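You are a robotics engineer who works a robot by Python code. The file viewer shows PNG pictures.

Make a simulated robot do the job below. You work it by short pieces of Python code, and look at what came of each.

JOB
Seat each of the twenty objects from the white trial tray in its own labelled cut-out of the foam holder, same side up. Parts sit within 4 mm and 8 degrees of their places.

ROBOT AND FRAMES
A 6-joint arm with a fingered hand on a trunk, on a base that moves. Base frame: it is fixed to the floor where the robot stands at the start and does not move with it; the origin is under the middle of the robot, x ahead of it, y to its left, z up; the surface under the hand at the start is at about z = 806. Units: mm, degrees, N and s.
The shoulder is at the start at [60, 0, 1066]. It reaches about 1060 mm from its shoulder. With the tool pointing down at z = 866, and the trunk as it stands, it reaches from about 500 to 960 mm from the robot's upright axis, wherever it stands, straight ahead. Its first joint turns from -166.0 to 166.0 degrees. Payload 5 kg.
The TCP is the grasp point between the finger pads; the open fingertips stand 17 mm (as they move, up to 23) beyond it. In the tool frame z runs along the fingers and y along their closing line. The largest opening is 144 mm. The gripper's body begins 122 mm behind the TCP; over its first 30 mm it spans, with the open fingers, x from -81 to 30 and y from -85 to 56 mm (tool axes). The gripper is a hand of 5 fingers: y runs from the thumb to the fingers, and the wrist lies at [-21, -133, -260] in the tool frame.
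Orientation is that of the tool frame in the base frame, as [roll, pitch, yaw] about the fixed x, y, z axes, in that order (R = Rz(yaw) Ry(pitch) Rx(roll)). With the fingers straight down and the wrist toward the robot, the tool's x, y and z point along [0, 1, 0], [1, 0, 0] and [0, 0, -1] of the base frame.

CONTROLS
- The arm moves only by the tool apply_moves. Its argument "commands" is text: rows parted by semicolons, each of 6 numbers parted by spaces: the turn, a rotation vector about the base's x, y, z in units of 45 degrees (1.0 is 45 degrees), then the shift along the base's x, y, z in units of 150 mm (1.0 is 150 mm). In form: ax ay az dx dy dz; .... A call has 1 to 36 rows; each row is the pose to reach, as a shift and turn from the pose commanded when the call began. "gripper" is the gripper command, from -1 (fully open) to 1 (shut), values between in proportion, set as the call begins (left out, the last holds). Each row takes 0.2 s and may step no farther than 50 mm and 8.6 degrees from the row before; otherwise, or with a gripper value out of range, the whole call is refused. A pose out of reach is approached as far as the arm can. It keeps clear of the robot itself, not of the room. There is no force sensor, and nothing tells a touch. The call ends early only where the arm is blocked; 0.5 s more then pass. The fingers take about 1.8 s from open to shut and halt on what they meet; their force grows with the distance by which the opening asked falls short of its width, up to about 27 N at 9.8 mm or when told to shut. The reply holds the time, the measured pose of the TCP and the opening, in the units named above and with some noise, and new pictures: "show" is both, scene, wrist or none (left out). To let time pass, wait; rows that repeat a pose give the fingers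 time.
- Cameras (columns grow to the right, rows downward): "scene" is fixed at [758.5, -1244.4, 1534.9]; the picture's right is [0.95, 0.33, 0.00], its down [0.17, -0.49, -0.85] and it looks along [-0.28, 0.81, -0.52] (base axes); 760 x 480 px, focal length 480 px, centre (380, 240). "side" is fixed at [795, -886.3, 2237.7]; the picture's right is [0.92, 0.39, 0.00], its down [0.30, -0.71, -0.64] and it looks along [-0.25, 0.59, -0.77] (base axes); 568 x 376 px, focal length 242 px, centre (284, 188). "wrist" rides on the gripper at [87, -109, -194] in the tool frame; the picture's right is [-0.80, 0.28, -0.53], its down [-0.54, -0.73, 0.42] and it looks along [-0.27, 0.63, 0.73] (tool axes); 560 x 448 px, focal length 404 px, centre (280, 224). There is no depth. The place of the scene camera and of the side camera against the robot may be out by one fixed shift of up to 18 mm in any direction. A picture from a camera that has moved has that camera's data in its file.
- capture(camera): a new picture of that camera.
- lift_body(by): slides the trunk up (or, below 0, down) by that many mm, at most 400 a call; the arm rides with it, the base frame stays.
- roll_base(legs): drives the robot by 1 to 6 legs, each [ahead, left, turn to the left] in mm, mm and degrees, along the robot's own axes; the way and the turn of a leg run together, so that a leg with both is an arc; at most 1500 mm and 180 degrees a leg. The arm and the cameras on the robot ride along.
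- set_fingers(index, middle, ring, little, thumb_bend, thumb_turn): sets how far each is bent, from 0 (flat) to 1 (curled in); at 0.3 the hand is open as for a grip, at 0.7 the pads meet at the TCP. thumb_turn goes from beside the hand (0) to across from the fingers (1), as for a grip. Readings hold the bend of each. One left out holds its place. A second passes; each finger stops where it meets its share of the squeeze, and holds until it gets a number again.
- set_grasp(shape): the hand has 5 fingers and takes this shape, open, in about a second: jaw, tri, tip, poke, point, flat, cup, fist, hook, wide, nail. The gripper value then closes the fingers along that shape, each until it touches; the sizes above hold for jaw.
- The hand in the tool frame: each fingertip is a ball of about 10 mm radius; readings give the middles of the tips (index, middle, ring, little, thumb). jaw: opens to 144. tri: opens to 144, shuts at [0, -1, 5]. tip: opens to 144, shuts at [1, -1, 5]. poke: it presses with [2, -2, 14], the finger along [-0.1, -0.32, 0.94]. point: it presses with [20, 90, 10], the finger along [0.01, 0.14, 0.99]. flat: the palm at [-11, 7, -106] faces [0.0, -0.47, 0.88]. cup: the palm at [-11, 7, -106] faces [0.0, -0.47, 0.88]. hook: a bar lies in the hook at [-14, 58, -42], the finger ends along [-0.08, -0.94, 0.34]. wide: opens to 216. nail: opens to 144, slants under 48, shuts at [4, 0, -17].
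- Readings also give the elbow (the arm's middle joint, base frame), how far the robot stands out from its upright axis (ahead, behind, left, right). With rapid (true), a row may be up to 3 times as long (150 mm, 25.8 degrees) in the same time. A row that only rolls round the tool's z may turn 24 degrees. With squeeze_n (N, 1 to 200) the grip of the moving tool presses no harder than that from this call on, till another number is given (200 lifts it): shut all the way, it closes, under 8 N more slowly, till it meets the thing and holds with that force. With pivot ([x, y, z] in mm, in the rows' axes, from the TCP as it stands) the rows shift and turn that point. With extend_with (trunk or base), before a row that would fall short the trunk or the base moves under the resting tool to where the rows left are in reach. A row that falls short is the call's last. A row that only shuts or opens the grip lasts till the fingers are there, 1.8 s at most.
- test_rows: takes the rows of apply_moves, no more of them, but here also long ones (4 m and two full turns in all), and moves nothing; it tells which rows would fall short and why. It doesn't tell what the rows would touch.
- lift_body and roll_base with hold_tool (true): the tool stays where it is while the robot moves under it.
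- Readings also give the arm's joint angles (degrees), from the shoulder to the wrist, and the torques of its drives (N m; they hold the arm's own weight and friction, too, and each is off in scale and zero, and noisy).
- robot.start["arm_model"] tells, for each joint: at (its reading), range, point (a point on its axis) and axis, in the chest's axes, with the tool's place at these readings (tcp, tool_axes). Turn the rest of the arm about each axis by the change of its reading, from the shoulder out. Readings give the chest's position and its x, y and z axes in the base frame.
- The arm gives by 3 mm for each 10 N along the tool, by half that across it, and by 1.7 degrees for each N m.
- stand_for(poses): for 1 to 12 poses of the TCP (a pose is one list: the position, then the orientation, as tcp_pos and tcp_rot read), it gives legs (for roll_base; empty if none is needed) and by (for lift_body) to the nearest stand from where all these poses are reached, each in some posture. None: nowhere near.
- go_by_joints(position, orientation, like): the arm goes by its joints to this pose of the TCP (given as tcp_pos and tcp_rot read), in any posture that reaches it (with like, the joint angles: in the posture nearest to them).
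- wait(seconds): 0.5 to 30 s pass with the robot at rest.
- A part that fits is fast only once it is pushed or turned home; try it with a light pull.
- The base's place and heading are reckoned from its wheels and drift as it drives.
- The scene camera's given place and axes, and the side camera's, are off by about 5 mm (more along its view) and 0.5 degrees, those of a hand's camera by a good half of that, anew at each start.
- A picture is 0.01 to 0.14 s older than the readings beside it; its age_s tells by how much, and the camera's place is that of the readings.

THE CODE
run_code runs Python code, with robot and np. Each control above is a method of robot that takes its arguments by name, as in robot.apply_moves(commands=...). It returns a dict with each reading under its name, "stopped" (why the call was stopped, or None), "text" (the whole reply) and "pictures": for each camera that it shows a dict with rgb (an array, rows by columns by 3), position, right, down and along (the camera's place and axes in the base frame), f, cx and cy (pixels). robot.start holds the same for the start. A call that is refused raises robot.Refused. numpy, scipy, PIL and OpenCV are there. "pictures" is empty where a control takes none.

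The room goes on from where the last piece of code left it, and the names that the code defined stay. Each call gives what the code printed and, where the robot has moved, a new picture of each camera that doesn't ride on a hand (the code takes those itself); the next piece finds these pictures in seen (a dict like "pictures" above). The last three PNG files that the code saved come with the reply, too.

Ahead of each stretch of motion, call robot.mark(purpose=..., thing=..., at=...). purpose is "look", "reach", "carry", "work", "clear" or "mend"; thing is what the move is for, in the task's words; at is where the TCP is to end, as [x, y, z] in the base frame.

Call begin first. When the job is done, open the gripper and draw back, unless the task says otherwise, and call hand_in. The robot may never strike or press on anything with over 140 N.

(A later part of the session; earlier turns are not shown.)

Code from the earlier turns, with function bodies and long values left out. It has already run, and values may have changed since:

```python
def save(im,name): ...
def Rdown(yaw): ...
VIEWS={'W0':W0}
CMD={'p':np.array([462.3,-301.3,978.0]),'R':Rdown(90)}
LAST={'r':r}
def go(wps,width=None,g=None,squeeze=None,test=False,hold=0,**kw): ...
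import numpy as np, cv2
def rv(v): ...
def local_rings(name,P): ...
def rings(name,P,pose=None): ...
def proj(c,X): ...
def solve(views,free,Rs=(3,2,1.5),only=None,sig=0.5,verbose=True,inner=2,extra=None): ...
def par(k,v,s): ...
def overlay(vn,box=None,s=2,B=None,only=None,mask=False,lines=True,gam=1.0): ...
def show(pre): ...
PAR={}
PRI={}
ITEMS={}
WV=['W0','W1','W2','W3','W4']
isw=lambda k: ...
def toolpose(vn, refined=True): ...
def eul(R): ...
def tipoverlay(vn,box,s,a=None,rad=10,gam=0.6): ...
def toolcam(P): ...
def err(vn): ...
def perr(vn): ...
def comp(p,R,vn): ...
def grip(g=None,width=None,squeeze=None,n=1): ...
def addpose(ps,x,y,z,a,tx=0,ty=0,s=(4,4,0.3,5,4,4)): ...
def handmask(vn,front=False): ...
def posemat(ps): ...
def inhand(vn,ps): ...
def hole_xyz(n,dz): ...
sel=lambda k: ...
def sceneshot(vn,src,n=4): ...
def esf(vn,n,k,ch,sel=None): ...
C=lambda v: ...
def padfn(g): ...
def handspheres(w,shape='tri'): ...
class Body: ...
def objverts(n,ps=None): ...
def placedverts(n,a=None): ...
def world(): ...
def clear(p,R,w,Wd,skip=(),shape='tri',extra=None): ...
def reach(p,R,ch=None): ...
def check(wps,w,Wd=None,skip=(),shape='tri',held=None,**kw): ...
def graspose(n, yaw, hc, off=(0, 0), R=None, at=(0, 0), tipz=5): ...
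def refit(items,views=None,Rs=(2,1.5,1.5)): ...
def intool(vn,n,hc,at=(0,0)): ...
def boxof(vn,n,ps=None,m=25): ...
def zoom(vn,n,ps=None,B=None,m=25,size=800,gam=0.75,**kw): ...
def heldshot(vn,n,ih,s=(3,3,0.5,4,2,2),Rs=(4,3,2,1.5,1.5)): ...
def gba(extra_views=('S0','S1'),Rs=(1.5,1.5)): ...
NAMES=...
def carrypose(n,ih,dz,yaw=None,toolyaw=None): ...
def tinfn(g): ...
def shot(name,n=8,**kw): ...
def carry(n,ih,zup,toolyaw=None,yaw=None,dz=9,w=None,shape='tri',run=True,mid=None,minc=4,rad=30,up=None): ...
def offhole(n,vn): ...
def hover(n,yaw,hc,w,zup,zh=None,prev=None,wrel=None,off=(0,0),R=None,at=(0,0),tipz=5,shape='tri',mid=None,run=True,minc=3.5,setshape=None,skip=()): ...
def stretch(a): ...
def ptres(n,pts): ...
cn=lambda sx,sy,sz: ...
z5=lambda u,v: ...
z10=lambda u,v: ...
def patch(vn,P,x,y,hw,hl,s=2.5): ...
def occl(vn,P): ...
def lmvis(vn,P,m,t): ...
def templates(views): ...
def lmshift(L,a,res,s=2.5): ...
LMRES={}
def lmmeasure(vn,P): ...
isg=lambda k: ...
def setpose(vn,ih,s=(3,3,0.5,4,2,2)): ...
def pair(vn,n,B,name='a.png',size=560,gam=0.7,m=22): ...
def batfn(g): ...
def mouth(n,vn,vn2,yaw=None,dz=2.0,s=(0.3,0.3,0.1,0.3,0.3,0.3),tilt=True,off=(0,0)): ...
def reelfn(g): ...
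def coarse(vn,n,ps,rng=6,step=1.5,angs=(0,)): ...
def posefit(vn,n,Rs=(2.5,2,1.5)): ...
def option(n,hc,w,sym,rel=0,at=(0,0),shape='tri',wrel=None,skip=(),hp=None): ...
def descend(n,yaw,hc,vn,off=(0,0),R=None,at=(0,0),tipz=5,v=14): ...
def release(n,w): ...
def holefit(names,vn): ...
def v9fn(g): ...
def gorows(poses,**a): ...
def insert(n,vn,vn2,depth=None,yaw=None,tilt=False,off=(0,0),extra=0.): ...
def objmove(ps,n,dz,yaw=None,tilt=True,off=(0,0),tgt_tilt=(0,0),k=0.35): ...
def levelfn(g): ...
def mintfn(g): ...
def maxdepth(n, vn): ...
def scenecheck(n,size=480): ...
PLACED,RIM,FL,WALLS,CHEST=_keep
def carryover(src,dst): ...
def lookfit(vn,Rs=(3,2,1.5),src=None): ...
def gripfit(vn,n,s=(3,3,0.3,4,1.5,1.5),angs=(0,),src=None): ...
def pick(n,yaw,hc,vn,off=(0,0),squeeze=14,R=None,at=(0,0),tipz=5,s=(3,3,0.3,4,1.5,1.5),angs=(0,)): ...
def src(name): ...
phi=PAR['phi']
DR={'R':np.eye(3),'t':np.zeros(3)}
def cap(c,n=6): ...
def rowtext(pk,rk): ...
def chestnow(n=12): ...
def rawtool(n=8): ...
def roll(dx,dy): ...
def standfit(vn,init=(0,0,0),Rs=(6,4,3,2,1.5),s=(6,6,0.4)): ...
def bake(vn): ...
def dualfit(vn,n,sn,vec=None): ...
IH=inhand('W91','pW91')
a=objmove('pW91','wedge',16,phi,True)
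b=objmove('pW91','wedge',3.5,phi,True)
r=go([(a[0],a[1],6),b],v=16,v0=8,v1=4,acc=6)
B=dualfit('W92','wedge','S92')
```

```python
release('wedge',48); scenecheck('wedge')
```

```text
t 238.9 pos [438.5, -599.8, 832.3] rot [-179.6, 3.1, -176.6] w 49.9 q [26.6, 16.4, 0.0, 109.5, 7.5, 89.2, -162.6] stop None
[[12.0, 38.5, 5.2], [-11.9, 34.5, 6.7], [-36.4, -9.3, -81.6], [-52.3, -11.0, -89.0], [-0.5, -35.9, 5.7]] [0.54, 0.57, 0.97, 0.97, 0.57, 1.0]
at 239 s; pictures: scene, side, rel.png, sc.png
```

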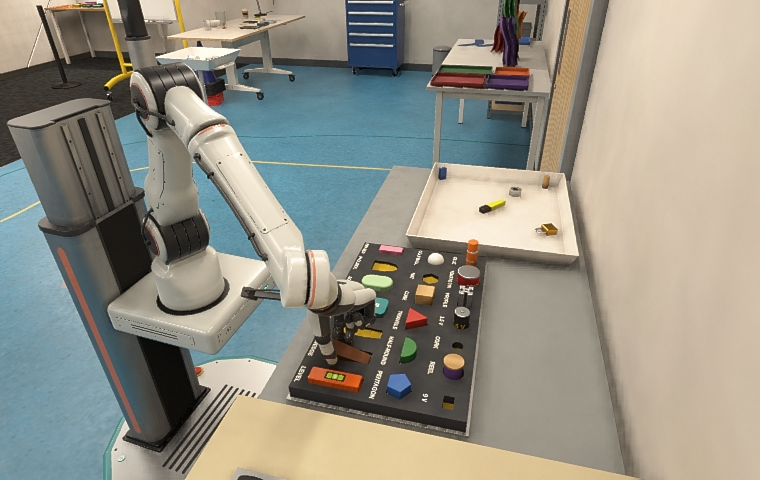

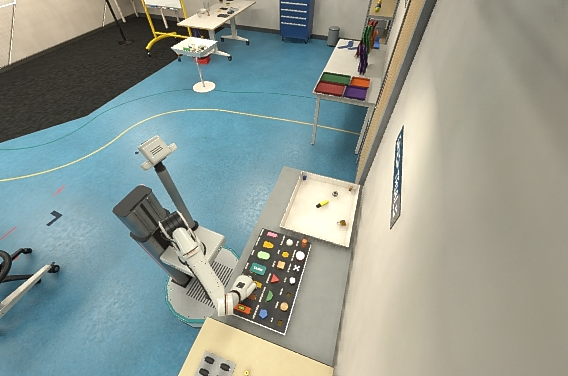

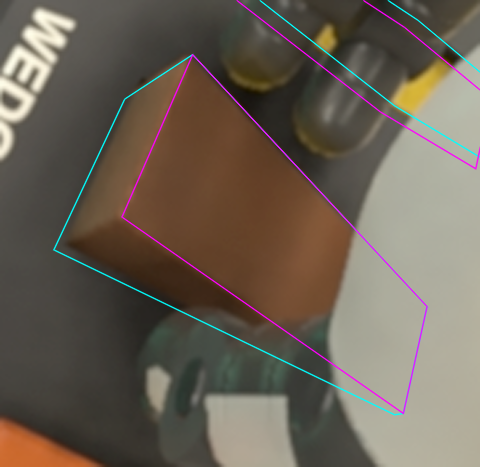

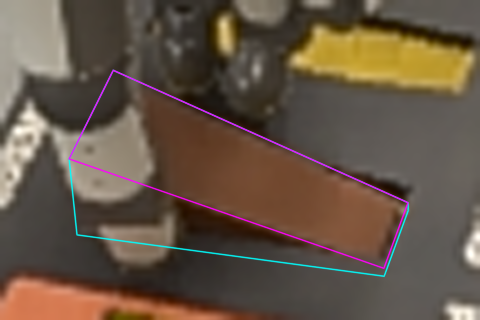

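```python
ch0=CHEST[0].copy(); CHEST[0]=np.array([0,0,975.5]); Wd=world()
print('cork pick')
for yaw in (45,60,75,85,95,105,120):
    s=''
    for w in (28,32,36):
        for hc in (31,34):
            pg,Rg=graspose('cork',yaw,hc); s+=' w%d h%d %s'%(w,hc,min(clear(pg+[0,0,d],Rg,w,Wd,('cork',)) for d in(0,8,16,30))[:2])
    print(yaw,reach(pg,Rg)[0],reach(pg+[0,0,65],Rg)[0],np.round(reach(pg,Rg)[1]),s)
print('cork place')
for yaw in range(-20,131,15):
    p=hole_xyz('cork',31-16.3+5); R=Rdown(yaw); ok,q,e=reach(p,R); print(yaw,ok,reach(p+[0,0,70],R)[0],np.round(q),clear(p,R,32,Wd,('cork',)))
print('nut')
for yaw in (17.6,47.6,77.6,107.6,137.6):
    pg,Rg=graspose('nut',yaw,14); print(yaw,reach(pg,Rg)[0],clear(pg,Rg,52,Wd,('nut',)))
for yaw in (4.3,34.3,64.3,94.3,124.3):
    p=hole_xyz('nut',16); R=Rdown(yaw); print(yaw,reach(p,R)[0],np.round(reach(p,R)[1]),clear(p,R,48,Wd,('nut',)))
CHEST[0]=ch0
show('nut.'); show('h_nut.'); show('h_cork.'); print(ITEMS['nut'],ITEMS['h_nut'])
print(np.round(local_rings('nut',PAR)['sil'][:8],1)); print(np.round(rings('h_nut',PAR,None)['top']-hole_xyz('nut',0),1))
```

```text
cork pick
45 False False [-37.  70.   0.  22. -65.  99.  55.]  w28 h31 (1.2, 'wall1') w28 h34 (2.6, 'wall1') w32 h31 (-0.2, 'wall1') w32 h34 (1.2, 'wall1') w36 h31 (-1.5, 'wall1') w36 h34 (-0.2, 'wall1')
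60 False False [-36.  77.   0.   9. -62.  95.  39.]  w28 h31 (4.8, 'wall0') w28 h34 (6.0, 'wall0') w32 h31 (3.6, 'wall0') w32 h34 (4.8, 'wall0') w36 h31 (2.3, 'wall0') w36 h34 (3.6, 'wall0')
75 True True [-34.  59.   0.  41. -51.  68.  43.]  w28 h31 (3.1, 'wall0') w28 h34 (4.3, 'wall0') w32 h31 (1.7, 'wall0') w32 h34 (3.0, 'wall0') w36 h31 (0.4, 'wall0') w36 h34 (1.7, 'wall0')
85 True True [-32.  55.   0.  48. -44.  58.  36.]  w28 h31 (3.5, 'wall0') w28 h34 (4.6, 'wall0') w32 h31 (2.0, 'wall0') w32 h34 (3.2, 'wall0') w36 h31 (0.5, 'wall0') w36 h34 (1.8, 'wall0')
95 True True [-31.  53.   0.  52. -36.  50.  25.]  w28 h31 (4.7, 'wall0') w28 h34 (5.9, 'wall0') w32 h31 (3.3, 'wall0') w32 h34 (4.5, 'wall0') w36 h31 (1.8, 'wall0') w36 h34 (3.0, 'wall0')
105 True True [-29.  52.   0.  54. -25.  45.  10.]  w28 h31 (2.6, 'wall1') w28 h34 (3.6, 'wall1') w32 h31 (2.0, 'wall0') w32 h34 (3.1, 'wall0') w36 h31 (0.6, 'wall0') w36 h34 (1.7, 'wall0')
120 True True [-26.  53.   0.  53.  -7.  44. -18.]  w28 h31 (-3.1, 'wall1') w28 h34 (-1.5, 'wall1') w32 h31 (-4.0, 'wall1') w32 h34 (-2.3, 'wall1') w36 h31 (-4.5, 'wall1') w36 h34 (-2.9, 'wall1')
cork place
-20 True True [ 31.  58.   0.  43. -64.  90.  61.] (0.5, 'reel', 'fing')
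-5 True True [ 32.  50.   0.  57. -58.  71.  59.] (-0.1, 'reel', 'fing')
10 True True [ 34.  44.   0.  66. -51.  56.  50.] (0.4, 'reel', 'fing')
25 True True [ 37.  41.   0.  71. -39.  44.  35.] (-0.2, 'reel', 'fing')
40 True True [ 40.  40.   0.  73. -21.  36.   9.] (4.5, 'reel', 'fing')
55 True True [ 43.  41.   0.  71.  -0.  36. -23.] (13.6, 'reel', 'fing')
70 True True [ 46.  44.   0.  67.  14.  44. -53.] (23.1, 'reel', 'curl')
85 True True [ 48.  49.   0.  58.  18.  57. -75.] (28.5, 'reel', 'curl')
100 True True [ 49.  56.   0.  45.  15.  74. -92.] (33.1, 'reel', 'curl')
115 False False [  50.   81.    0.    2.    2.  106. -106.] (26.1, 'bat', 'fing')
130 False False [  50.   70.    0.   22.    3.  106. -123.] (16.3, 'bat', 'fing')
nut
17.6 True (37.7, 'hl', 'fing')
47.6 True (44.8, 'hl', 'curl')
77.6 True (57.7, 'hl', 'curl')
107.6 True (49.8, 'cork', 'fing')
137.6 True (40.4, 'hl', 'thumb')
4.3 True [ 19.  16.   0. 110. -63.  56.  83.] (4.0, 'cube', 'fing')
34.3 True [ 26.  10.   0. 118. -52.  29.  59.] (3.9, 'cube', 'fing')
64.3 True [ 35.  10.   0. 119.  16.  18. -32.] (10.3, 'tin', 'fing')
94.3 True [ 42.  16.   0. 111.  37.  42. -92.] (2.9, 'tin', 'fing')
124.3 True [  44.   25.    0.   97.   25.   68. -122.] (3.6, 'tin', 'fing')
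nut. x=707.76(0.04) y=308.64(0.03) a=-12.39(0.21) R=21.04(0.03) h=20.10(0.08)
h_nut. x=554.16(0.04) y=-293.53(0.03) dep=8.98(0.14) R=22.59(0.04)
h_cork. x=662.58(0.07) y=-504.79(0.08) dep=16.29(0.26) d=22.66(0.08)
{'kind': 'hex', 'hole': False} {'kind': 'hex', 'hole': True}
[[ 18.2  10.5  20.1]
 [  0.   21.   20.1]
 [-18.2  10.5  20.1]
 [-18.2 -10.5  20.1]
 [ -0.  -21.   20.1]
 [ 18.2 -10.5  20.1]
 [ 18.2  10.5   0. ]
 [  0.   21.    0. ]]
[[ 18.7  12.7   0. ]
 [ -1.7  22.5   0. ]
 [-20.4   9.8   0. ]
 [-18.7 -12.7   0. ]
 [  1.7 -22.5   0. ]
 [ 20.4  -9.8   0. ]]
at 239 s; pictures: none, as the robot has not moved
```

```python
up=np.r_[CMD['p'][:2],890]; Ru=Rdown(180); SH=np.r_[np.array([0,0])-CHEST[0][:2],0]; Wd=world()
wps=[(CMD['p']+[0,0,30],CMD['R'],10),(up,Ru)]
print(check(wps,52,Wd,skip=('wedge',)), SH, min(clear(up+SH*t,Ru,52,Wd) for t in np.linspace(0,1,40)))
pg,Rg=graspose('cork',97,32.5)
robot.mark(purpose='clear',thing=NAMES['wedge'],at=up.round().tolist())
r=go(wps,v=24,v0=10,v1=10,acc=10)
B=lookfit('W94'); VIEWS['W94']['posed']=[('wedge','p9wedge')]; VIEWS['W94']['skip']={'wedge'}; templates(['W94'])
save(overlay('W94',(0,0,560,448),1.8,B=B,gam=0.9),'a.png')
```

```text
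clearance (13.7, 'level', 'thumb', [438.0, -594.0, 832.0]) unreach []
(13.7, True) [ 48.56134635 503.55751115   0.        ] (44.4, 'wall3', 'fing')
t 240.2 pos [438.9, -599.8, 890.2] rot [179.9, -0.3, 179.8] w 46.4 q [26.6, 13.4, 0.0, 104.8, 2.7, 98.5, -157.3] stop None
{'W94': (14, 0.11)} W94:216/0.17
W94 err [-2.45 -0.85 -0.63] [-0.02  0.22  0.19]
at 240 s; pictures: scene, side, a.png
```

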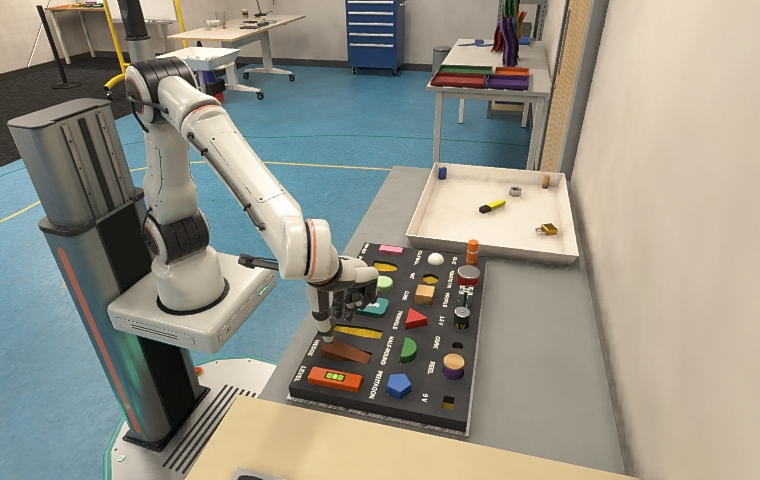

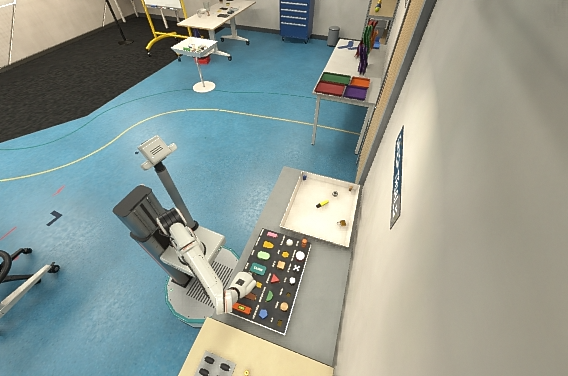

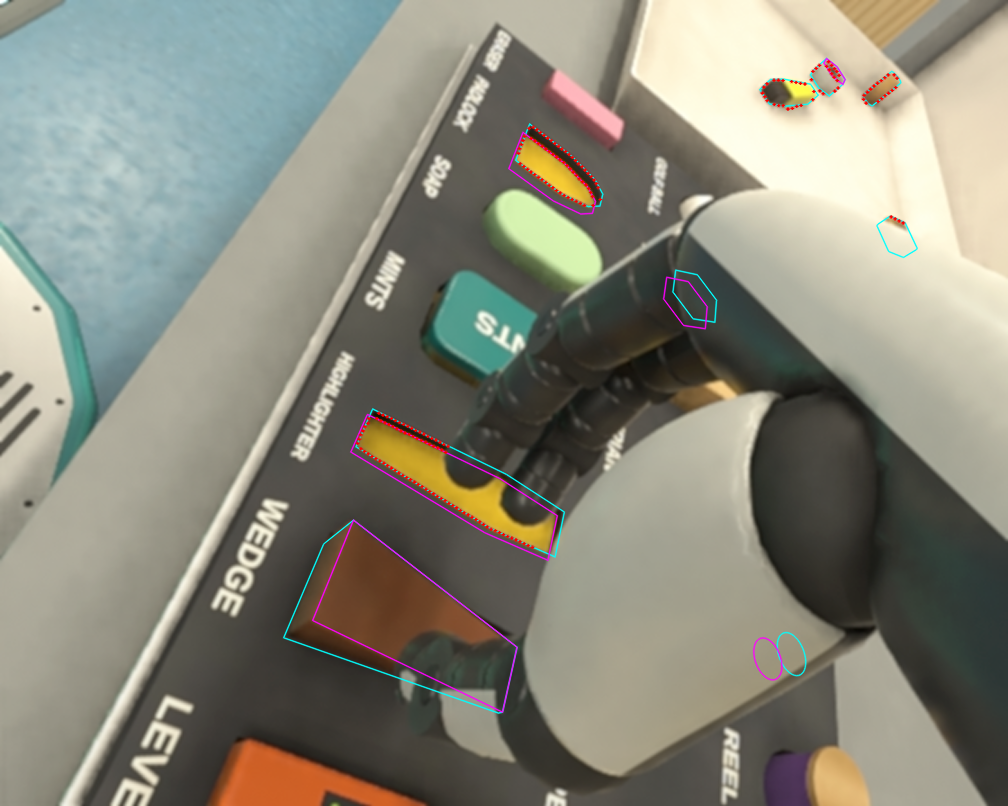

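```python
robot.mark(purpose='reach',thing=NAMES['cork'],at=pg.round().tolist())
r=roll(49,503); print(CMD['p'],CHEST[0])
p=shot('W95'); save(overlay('W95',(0,0,560,448),1.8,gam=0.9),'a.png')
```

```text
t 243.2 pos [487.7, -94.3, 888.6] rot [-179.9, -0.3, 180.0] w 46.4 q [26.5, 13.5, 0.0, 104.8, 2.7, 98.5, -157.3] stop None
[3.0, -6.9, 0.2] [4.2, -3.5, 975.1]
chest [ 5.020e+01  5.035e+02 -2.000e-01] 0.063 tcp [ 49.8  505.47   1.38] by chest [ 5.0300e+01  5.0403e+02 -2.0000e-01] [-0.02 -0.02  0.03]
[486.91022404 -89.61242452 890.        ] [ 3.92328328e-01 -2.34734261e-01  9.75500000e+02]
at 243 s; pictures: scene, side, a.png
```

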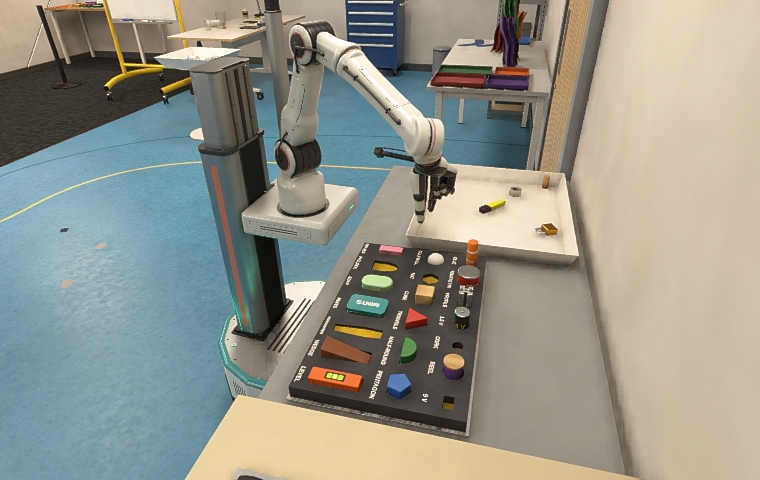

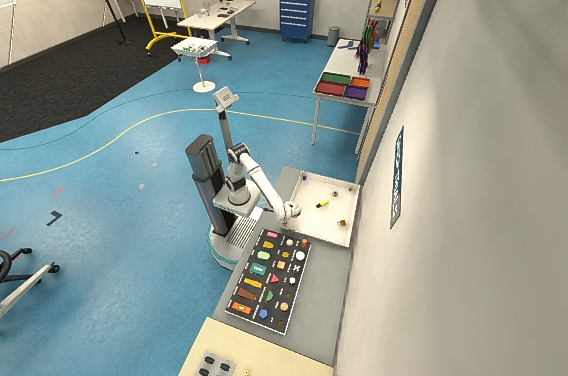

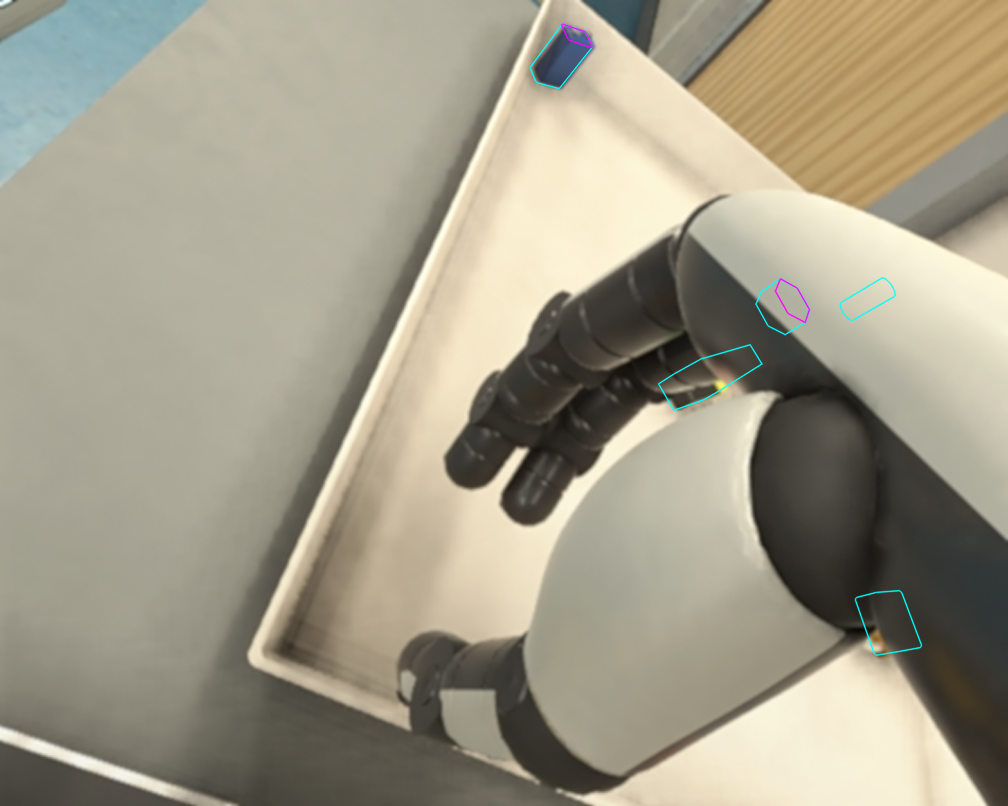

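```python
WV.remove('W95'); Wd=world()
import types
src('graspose')
for yaw in (92,95,98,101):
  for off in ((0,0),(0,1),(0,-1)):
    pg,Rg=graspose('cork',yaw,32.5,off); print(yaw,off,np.round(Rg.T@(np.array([PAR['cork.x'],PAR['cork.y'],pg[2]])-pg),1),min(clear(pg+[0,0,d],Rg,30,Wd,('cork',)) for d in(0,8,16,30)),clear(pg,Rg,30,{},()))
hover('cork',98,32.5,30,(890,885),zh=856,run=False)
```

```text
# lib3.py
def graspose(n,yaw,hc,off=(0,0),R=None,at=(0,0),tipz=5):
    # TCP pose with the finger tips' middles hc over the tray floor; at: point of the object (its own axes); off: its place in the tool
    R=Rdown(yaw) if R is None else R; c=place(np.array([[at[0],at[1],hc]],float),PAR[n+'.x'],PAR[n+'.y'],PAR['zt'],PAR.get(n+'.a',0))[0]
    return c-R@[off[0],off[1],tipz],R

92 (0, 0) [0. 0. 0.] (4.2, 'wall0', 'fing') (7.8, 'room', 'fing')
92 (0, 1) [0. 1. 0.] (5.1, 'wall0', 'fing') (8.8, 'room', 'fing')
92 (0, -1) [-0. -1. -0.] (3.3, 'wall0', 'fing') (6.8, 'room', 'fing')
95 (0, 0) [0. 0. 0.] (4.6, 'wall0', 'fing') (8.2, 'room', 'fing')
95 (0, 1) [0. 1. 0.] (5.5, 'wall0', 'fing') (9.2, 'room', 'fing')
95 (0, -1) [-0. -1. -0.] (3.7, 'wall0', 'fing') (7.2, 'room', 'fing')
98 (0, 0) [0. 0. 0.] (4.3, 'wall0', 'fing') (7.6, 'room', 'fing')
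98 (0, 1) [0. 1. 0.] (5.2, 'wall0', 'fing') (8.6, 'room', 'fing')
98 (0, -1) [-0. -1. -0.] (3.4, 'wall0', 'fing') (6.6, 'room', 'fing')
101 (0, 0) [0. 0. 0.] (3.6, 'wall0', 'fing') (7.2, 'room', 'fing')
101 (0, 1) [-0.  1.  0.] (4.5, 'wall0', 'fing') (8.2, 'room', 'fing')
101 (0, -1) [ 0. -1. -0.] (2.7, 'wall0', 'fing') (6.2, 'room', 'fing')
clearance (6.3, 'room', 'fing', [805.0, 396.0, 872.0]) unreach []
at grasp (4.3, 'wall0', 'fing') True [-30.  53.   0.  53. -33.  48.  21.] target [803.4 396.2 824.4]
at 243 s; pictures: none, as the robot has not moved
```

```python
def Rlean(yaw,a):
    R=Rdown(yaw); return rv(R[:,0]*a)@R
for lean in (-4,-6,-8,4,6):
  for yaw in (90,95,100):
    R=Rlean(yaw,lean); pg,Rg=graspose('cork',yaw,32.5,(0,1),R); print(lean,yaw,'z axis',np.round(R[:,2],2),min(clear(pg+[0,0,d],Rg,30,Wd,('cork',)) for d in(0,8,16,30)),clear(pg,Rg,30,{},()),reach(pg,Rg)[0], 'thumb-fing dz',round((R@[0,-18,4]-R@[0,18,5.7])[2],1))
```

```text
-4 90 z axis [ 0.07 -0.   -1.  ] (6.9, 'wall0', 'fing') (11.9, 'room', 'fing') True thumb-fing dz -0.8
-4 95 z axis [ 0.07  0.01 -1.  ] (7.4, 'wall1', 'fing') (12.6, 'room', 'fing') True thumb-fing dz -0.8
-4 100 z axis [ 0.07  0.01 -1.  ] (5.6, 'wall1', 'fing') (11.7, 'room', 'fing') True thumb-fing dz -0.8
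-6 90 z axis [ 0.1  -0.   -0.99] (8.0, 'wall0', 'fing') (13.7, 'room', 'fing') True thumb-fing dz -2.1
-6 95 z axis [ 0.1   0.01 -0.99] (7.7, 'wall1', 'fing') (14.4, 'room', 'fing') True thumb-fing dz -2.1
-6 100 z axis [ 0.1   0.02 -0.99] (5.9, 'wall1', 'fing') (13.5, 'room', 'fing') True thumb-fing dz -2.1
-8 90 z axis [ 0.14 -0.   -0.99] (9.2, 'wall0', 'fing') (15.6, 'room', 'fing') True thumb-fing dz -3.3
-8 95 z axis [ 0.14  0.01 -0.99] (8.1, 'wall1', 'fing') (16.3, 'room', 'fing') True thumb-fing dz -3.3
-8 100 z axis [ 0.14  0.02 -0.99] (6.2, 'wall1', 'fing') (15.4, 'room', 'fing') True thumb-fing dz -3.3
4 90 z axis [-0.07  0.   -1.  ] (2.4, 'wall0', 'fing') (5.4, 'room', 'fing') True thumb-fing dz 4.2
4 95 z axis [-0.07 -0.01 -1.  ] (2.6, 'wall0', 'fing') (6.0, 'room', 'fing') True thumb-fing dz 4.2
4 100 z axis [-0.07 -0.01 -1.  ] (2.2, 'wall0', 'fing') (5.1, 'room', 'palm') True thumb-fing dz 4.2
6 90 z axis [-0.1   0.   -0.99] (0.7, 'wall0', 'fing') (3.9, 'room', 'fing') True thumb-fing dz 5.5
6 95 z axis [-0.1  -0.01 -0.99] (0.9, 'wall0', 'fing') (2.4, 'room', 'palm') True thumb-fing dz 5.5
6 100 z axis [-0.1  -0.02 -0.99] (0.5, 'wall0', 'fing') (0.8, 'room', 'palm') True thumb-fing dz 5.5
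at 243 s; pictures: none, as the robot has not moved
```

```python
Rc=Rlean(93,-4.5)
if hover('cork',93,32.5,31,(890,890),zh=862,off=(0,10),R=Rc):
    p=shot('W96'); save(overlay('W96',(0,0,560,448),1.8,gam=0.9),'a.png')
```

```text
clearance (20.3, 'room', 'fing', [794.0, 396.0, 871.0]) unreach []
at grasp (7.7, 'wall1', 'fing') True [-32.  48.   0.  63. -44.  42.  40.] target [793.1 395.7 823.6]
t 247.7 pos [796.3, 390.2, 862.9] rot [175.5, -0.3, 93.1] w 30.3 q [-32.0, 45.5, 0.0, 61.5, -41.8, 45.3, 35.1] stop None
[[12.5, 24.7, 6.1], [-12.8, 25.5, 6.2], [-35.1, -10.2, -78.9], [-50.5, -11.6, -88.2], [-0.2, -26.3, 3.7]]
at 248 s; pictures: scene, side, a.png
```

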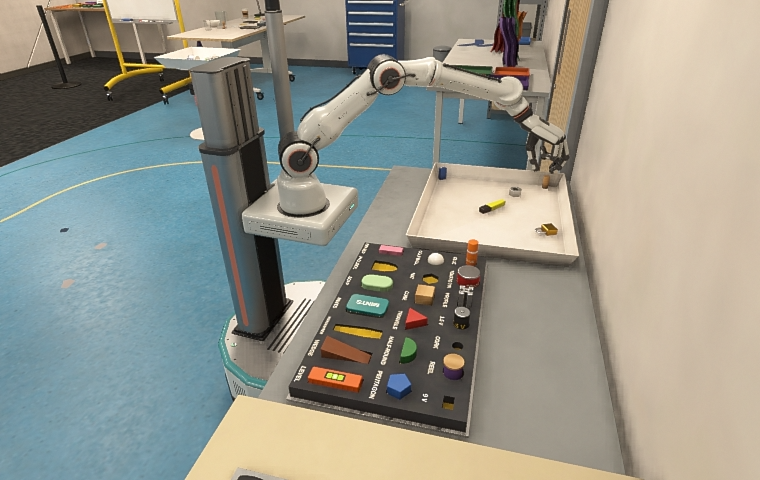

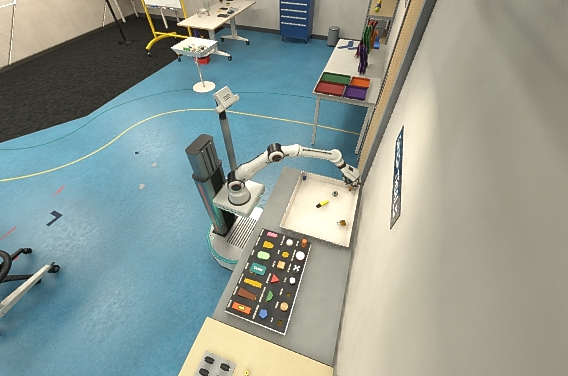

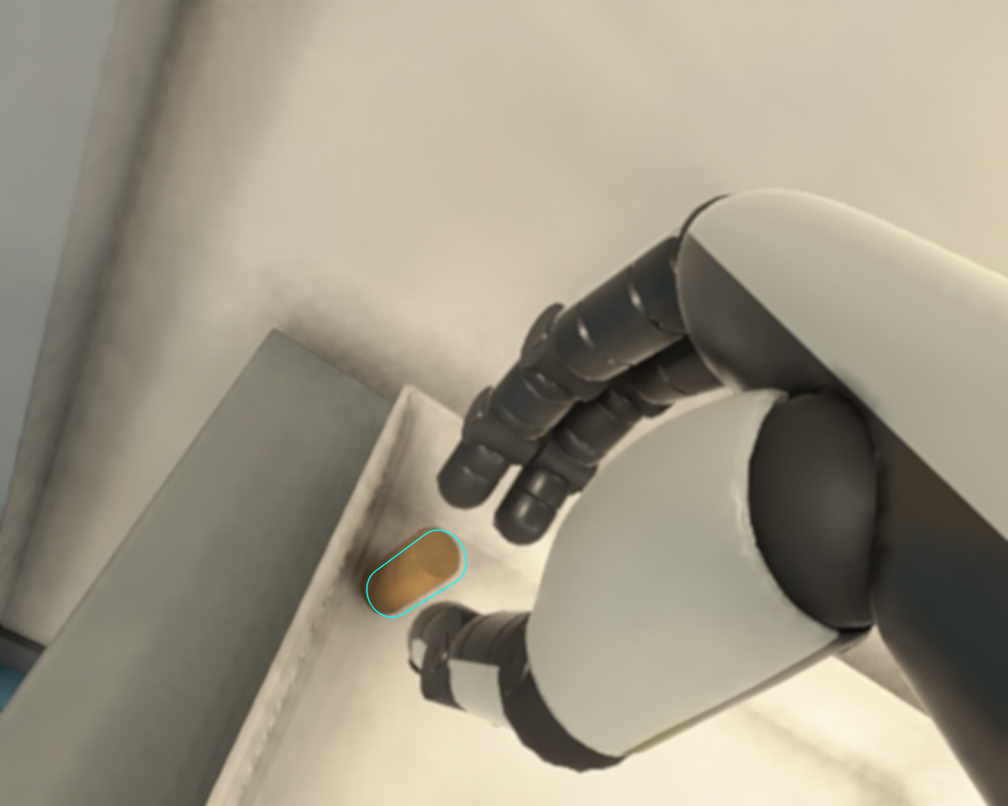

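```python
def standfit(vns,init=(0,0,0),Rs=(6,4,3,2,1.5),s=(6,6,0.3),st_=0.6):
    st='stx'; vns=[vns] if isinstance(vns,str) else vns
    for k,v,sg in zip('xya',init,s): par(st+'.'+k,0,sg); PAR[st+'.'+k]=v
    for vn in vns:
        VIEWS[vn]['stand']=st
        for i in range(3): par(vn+':t%d'%i,0,st_); par(vn+':r%d'%i,0,0.06)
    B=solve(vns,lambda k:k.split(':')[0] in vns or k.startswith(st+'.'),Rs=Rs,inner=1); show(st+'.'); print({k:round(float(PAR[k]),2) for k in PAR if k.split(':')[0] in vns})
    return B
def bake(vns):
    vns=[vns] if isinstance(vns,str) else vns; st='stx'; Rz=rv([0,0,PAR[st+'.a']]); o=np.array([500.,-200,0]); t=o-Rz@o+[PAR[st+'.x'],PAR[st+'.y'],0]
    for vn in vns:
        p=VIEWS[vn]; p.pop('stand'); p['position']=Rz@p['position']+t
        for k in('right','down','along'): p[k]=Rz@p[k]
        p['cmd']={'p':Rz@p['cmd']['p']+t,'R':Rz@p['cmd']['R']}
        for i in range(3): PRI[vn+':t%d'%i]=(0,1.0)
    DR['R']=Rz@DR['R']; DR['t']=Rz@DR['t']+t
    CMD['p']=Rz@CMD['p']+t; CMD['R']=Rz@CMD['R']; CHEST[0]=Rz@CHEST[0]+t
    print('drift',np.round(DR['t'],2),round(np.degrees(np.arctan2(DR['R'][1,0],DR['R'][0,0])),3),'chest',np.round(CHEST[0],1))
B=standfit(['W95','W96'])
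b=boxof('W96','cork',None); c5=proj(C('W95'),np.array([PAR['v9.x'],PAR['v9.y'],808])); 
save(np.hstack([overlay('W96',(190,270,290,370),5,B=B,gam=0.9),overlay('W95',(c5[0]-30,max(c5[1]-30,0),c5[0]+30,max(c5[1]-30,0)+60),500/60,B=B,gam=0.9)[:500]]),'a.png')
```

```text
{} W95:41/0.16 W96:63/0.12
stx. x=-1.19(2.09) y=-2.35(1.11) a=-0.07(0.20)
{'W95:t0': -0.69, 'W95:r0': -0.01, 'W95:t1': -0.04, 'W95:r1': 0.03, 'W95:t2': -0.07, 'W95:r2': 0.07, 'W96:t0': 0.67, 'W96:r0': 0.0, 'W96:t1': 0.01, 'W96:r1': -0.03, 'W96:t2': 0.1, 'W96:r2': 0.01}
at 248 s; pictures: a.png
```

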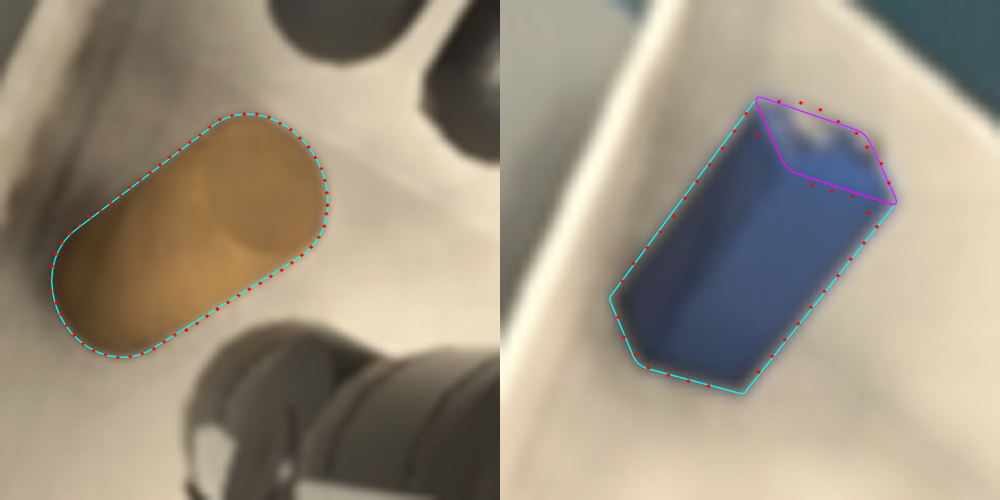

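```python
bake(['W95','W96']); perr('W96')
descend('cork',93,32.5,'W96',(0,1),Rc,v=10)
B=lookfit('W97',src='W96'); intool('W97','cork',32.5); print(LAST['r']['fingertips'])
b=boxof('W97','cork',None,45); save(overlay('W97',b,700/max(b[2]-b[0],b[3]-b[1]),B=B,gam=0.9),'a.png')
```

```text
drift [-4.76  1.5   0.  ] 0.074 chest [-6.000e-01 -2.000e+00  9.755e+02]
W96 err [-4.31  0.95 -0.37] [0.32 0.16 0.18]
t 249.3 pos [806.7, 393.1, 824.5] rot [175.5, -0.3, 93.1] w 30.3 q [-31.6, 49.6, 0.0, 59.9, -42.5, 42.6, 37.4] stop None
{} W97:47/0.11
W97 err [-3.32 -0.14 -0.36] [0.35 0.04 0.06]
cork in tool [0.3 1.9 4.6]
[[12.5, 24.7, 6.1], [-12.8, 25.5, 6.2], [-35.1, -10.2, -78.9], [-50.5, -11.6, -88.2], [-0.2, -26.3, 3.7]]
at 249 s; pictures: scene, side, a.png
```

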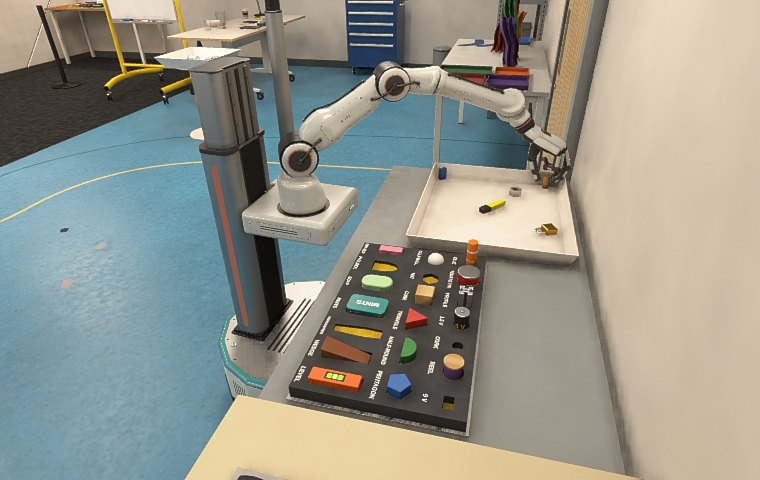

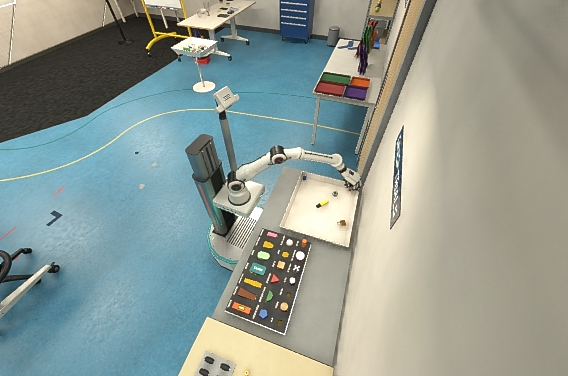

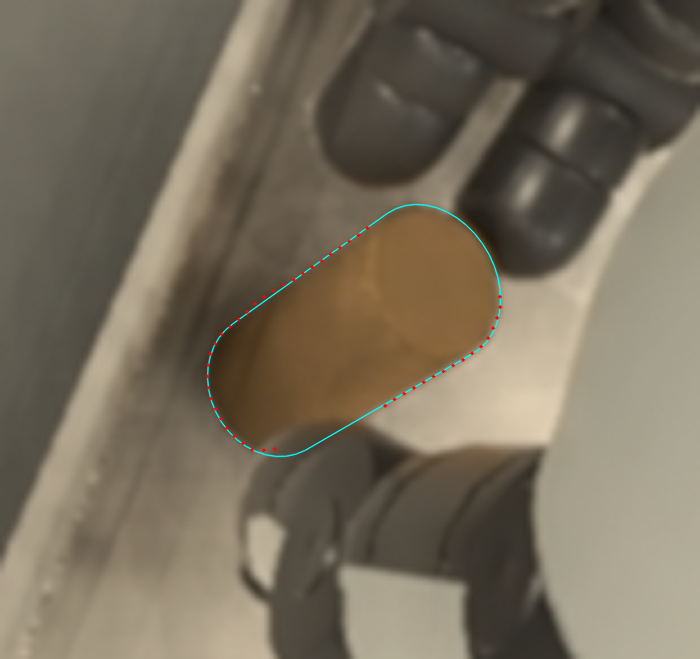

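```python
grip(g=1,squeeze=7)
B=gripfit('W98','cork',(3,3,0.5,0.1,5,5),(0,),src='W97'); IH=inhand('W98','pW98'); print('in hand',np.round(IH[0],2))
b=boxof('W98','cork','pW98'); sc=520/max(b[2]-b[0],b[3]-b[1])
save(np.hstack([overlay('W98',b,sc,gam=0.8,lines=False),overlay('W98',b,sc,B=B,gam=0.8)]),'grip.png')
```

```text
t 250.8 pos [806.6, 394.2, 823.0] rot [175.5, -0.3, 93.1] w 11.8 q [-31.7, 49.7, 0.0, 59.9, -42.5, 42.6, 37.5] stop None
[[11.7, 15.1, 5.9], [-11.7, 15.3, 5.1], [-34.5, -10.5, -86.5], [-51.1, -10.8, -94.0], [0.0, -17.5, 3.9]] [0.66, 0.68, 0.98, 0.99, 0.66, 1.0]
W98 err [-3.1   0.46 -0.86] [0.34 0.05 0.06]
coarse [733.6   0.   -1.5   0. ]
{} W98:54/0.30
pW98. x=803.88(0.32) y=395.05(0.23) z=786.84(0.49) a=0.00(0.10) tx=-0.77(0.38) ty=-0.32(0.47)
cork. x=803.42(0.06) y=396.24(0.03) d=20.16(0.05) h=42.14(0.08)
in hand [-1.72 -0.42 36.5 ]
at 251 s; pictures: scene, side, grip.png
```

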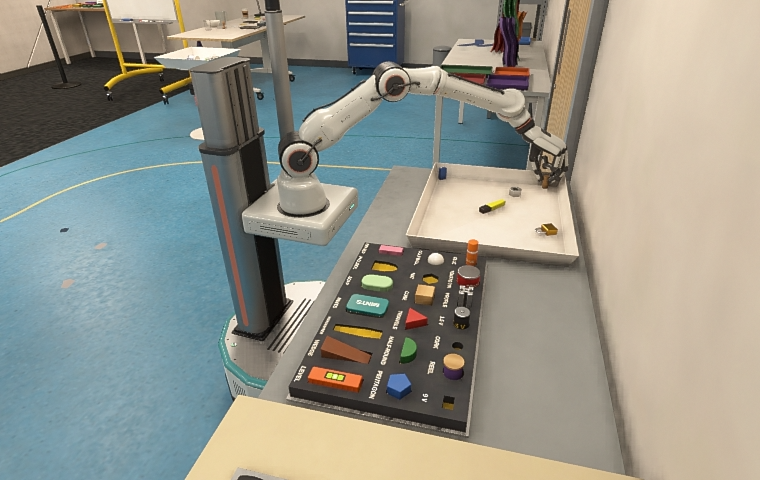

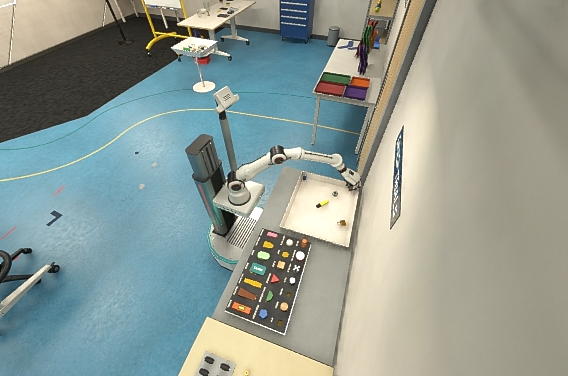

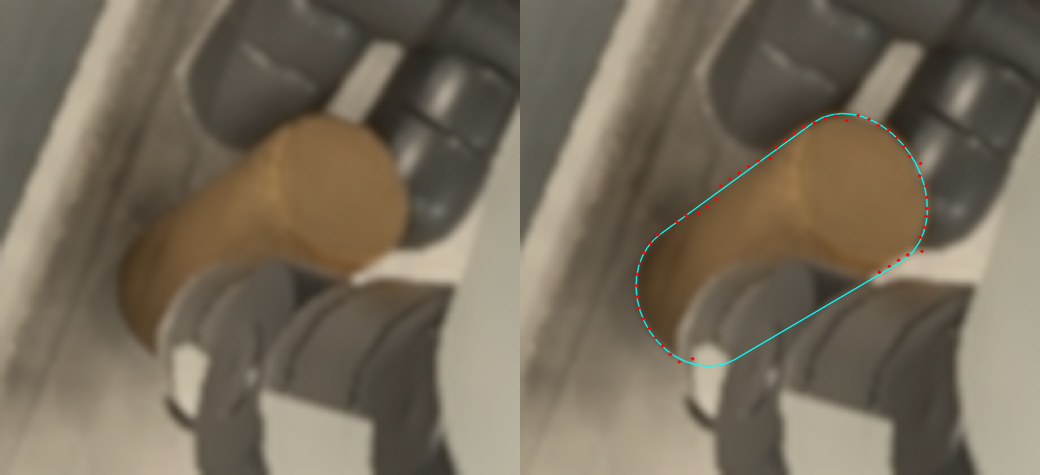

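```python
ph,Rp=carrypose('cork',IH,9,toolyaw=70)
if carry('cork',IH,(895,895),toolyaw=70,dz=9,w=16,mid=[([735,-260,905],Rlean(78,-4.5),120)],up=np.array([-14,-6,75])):
    p=shot('W99',held='cork'); setpose('W99',IH); p['posed']=[('cork','pW99')]; p['skip']={'cork'}
    save(overlay('W99',(0,0,560,448),1.8,gam=0.9),'a.png')
```

```text
clearance (8.0, 'wall1', 'fing', [804.0, 396.0, 824.0]) unreach []
tool [ 662. -503.  861.] [175.81  -1.13  69.99]
t 257.0 pos [663.0, -505.0, 862.3] rot [175.7, -1.2, 70.0] w 11.3 q [46.5, 39.5, 0.0, 71.6, 21.7, 41.0, -57.8] stop None
[[12.5, 15.1, 6.5], [-11.8, 15.6, 6.5], [-34.8, -7.6, -92.1], [-51.8, -8.4, -98.7], [0.0, -17.5, 3.9]]
at 257 s; pictures: scene, side, a.png
```

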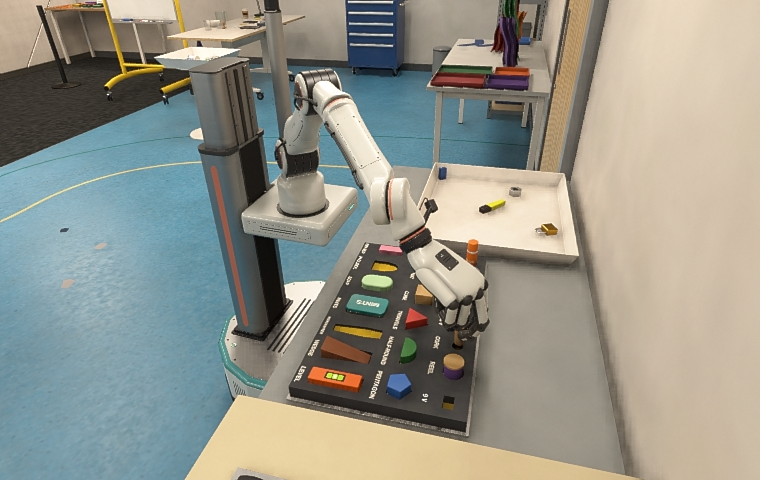

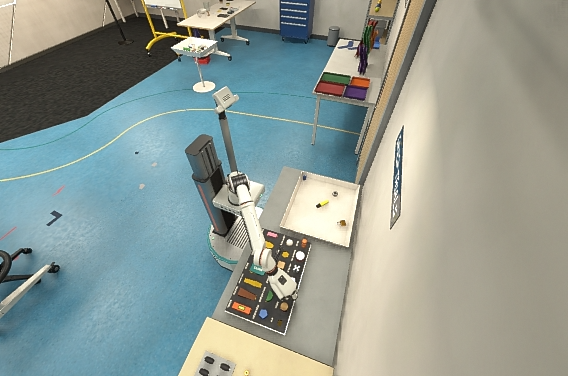

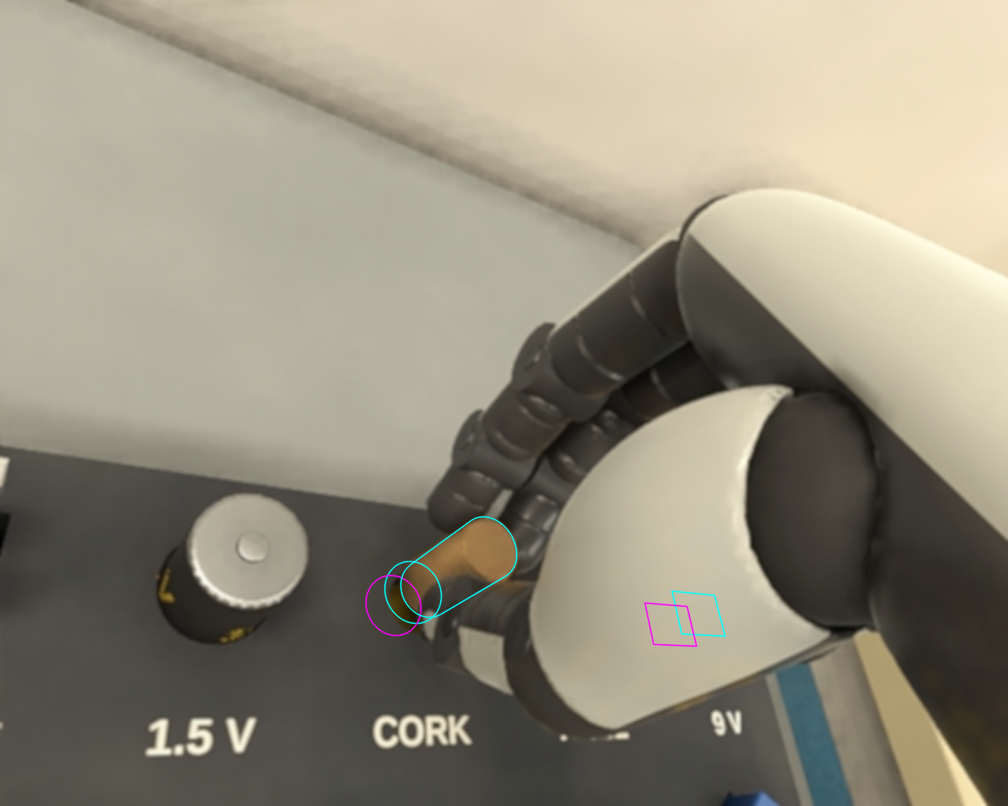

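```python
B=standfit(['W95','W96','W97','W99'],Rs=(4,3,2,1.5),s=(3,3,0.3),st_=0.8); bake(['W95','W96','W97','W99']); print(LMRES['W99'])
setpose('W99',IH,s=(1.5,1.5,0.7,0.1,2,2)); VIEWS['W99']['skip']=set()
B=solve(['W99'],lambda k:k.startswith('pW99.'),Rs=(3,2,1.5),inner=1); VIEWS['W99']['skip']={'cork'}; show('pW99.'); print(inhand('W99','pW99')[0]); perr('W99'); print(offhole('cork','W99'))
pair('W99','cork',B)
B=dualfit('W99','cork','S99')
```

```text
{'W99': (1, 0.03)} W95:41/0.14 W96:63/0.13 W97:46/0.11 W99:17/0.16
stx. x=1.67(0.57) y=-0.50(0.52) a=0.20(0.06)
{'W95:t0': -0.8, 'W95:r0': 0.0, 'W95:t1': 0.03, 'W95:r1': 0.02, 'W95:t2': 0.06, 'W95:r2': 0.04, 'W96:t0': 1.02, 'W96:r0': -0.01, 'W96:t1': -0.45, 'W96:r1': -0.03, 'W96:t2': 0.14, 'W96:r2': 0.0, 'W97:t0': -0.59, 'W97:r0': -0.02, 'W97:t1': -0.93, 'W97:r1': 0.01, 'W97:t2': 0.19, 'W97:r2': -0.02, 'W99:t0': 0.49, 'W99:r0': 0.03, 'W99:t1': 1.32, 'W99:r1': -0.01, 'W99:t2': -0.41, 'W99:r2': 0.01}
drift [-3.78 -0.73  0.  ] 0.271 chest [ 4.000e-01 -4.200e+00  9.755e+02]
[('T17', np.float64(-0.01), np.float64(-0.03))]
{'W99': (1, 0.01)} W99:70/0.15
pW99. x=665.11(0.29) y=-503.67(0.30) z=824.25(0.62) a=-22.77(0.10) tx=0.41(0.44) ty=-1.93(0.36)
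[-1.1624486   0.17923525 36.27563095]
W99 err [-2.26  0.44 -0.64] [-0.02 -0.07  0.1 ]
[2.52839616 1.11786841 8.6394756 ]
{'S99:r0': np.float64(-0.005), 'S99:r1': np.float64(0.001), 'S99:r2': np.float64(-0.003)}
{} W99:53/0.17 S99:37/0.32
pW99. x=664.90(0.20) y=-503.43(0.21) z=824.78(0.34) a=-22.77(0.10) tx=0.22(0.39) ty=-2.08(0.33)
off hole [2.32 1.36 9.16]
at 257 s; pictures: a.png, dual.png
```

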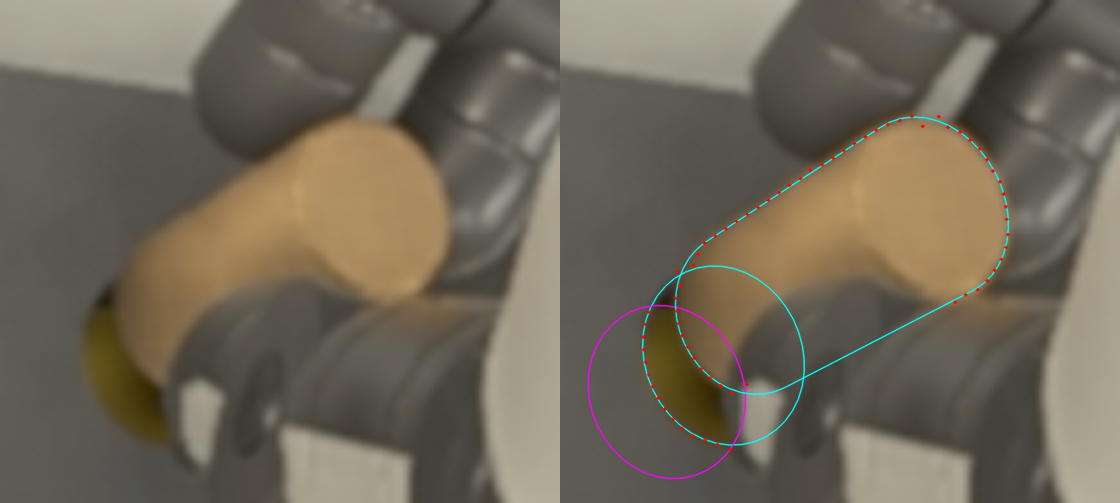

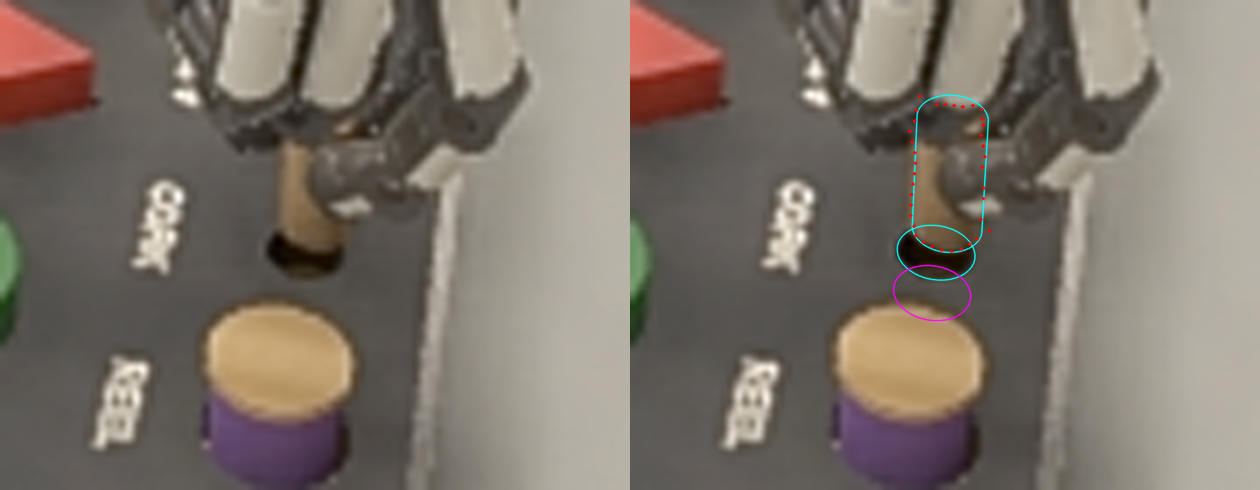

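```python
B=mouth('cork','W99','W100',dz=2.0); pair('W100','cork',B); print(LMRES['W100']); B=dualfit('W100','cork','S100')
```

```text
t 257.8 pos [662.5, -506.8, 854.1] rot [177.6, -0.5, 69.9] w 11.3 q [46.1, 40.7, 0.0, 70.1, 17.8, 42.4, -55.3] stop None
{'W100': (1, 0.05)} W100:52/0.20
W100 err [-1.87  1.09 -0.38] [ 0.29 -0.24  0.14]
pW100. x=662.64(0.17) y=-503.65(0.18) z=817.68(0.10) a=-22.73(0.30) tx=0.23(0.25) ty=-0.15(0.22)
moved in hand [-0.07  0.03 -0.   -0.   -0.06  0.02] off hole [0.06 1.14 2.06]
[('T17', np.float64(-0.04), np.float64(-0.03))]
{'S100:r0': np.float64(-0.001), 'S100:r1': np.float64(0.0), 'S100:r2': np.float64(-0.0)}
{} W100:49/0.19 S100:35/0.38
pW100. x=662.62(0.13) y=-503.61(0.15) z=817.70(0.10) a=-22.73(0.30) tx=0.26(0.24) ty=-0.17(0.21)
off hole [0.04 1.18 2.09]
at 258 s; pictures: scene, side, a.png, dual.png
```

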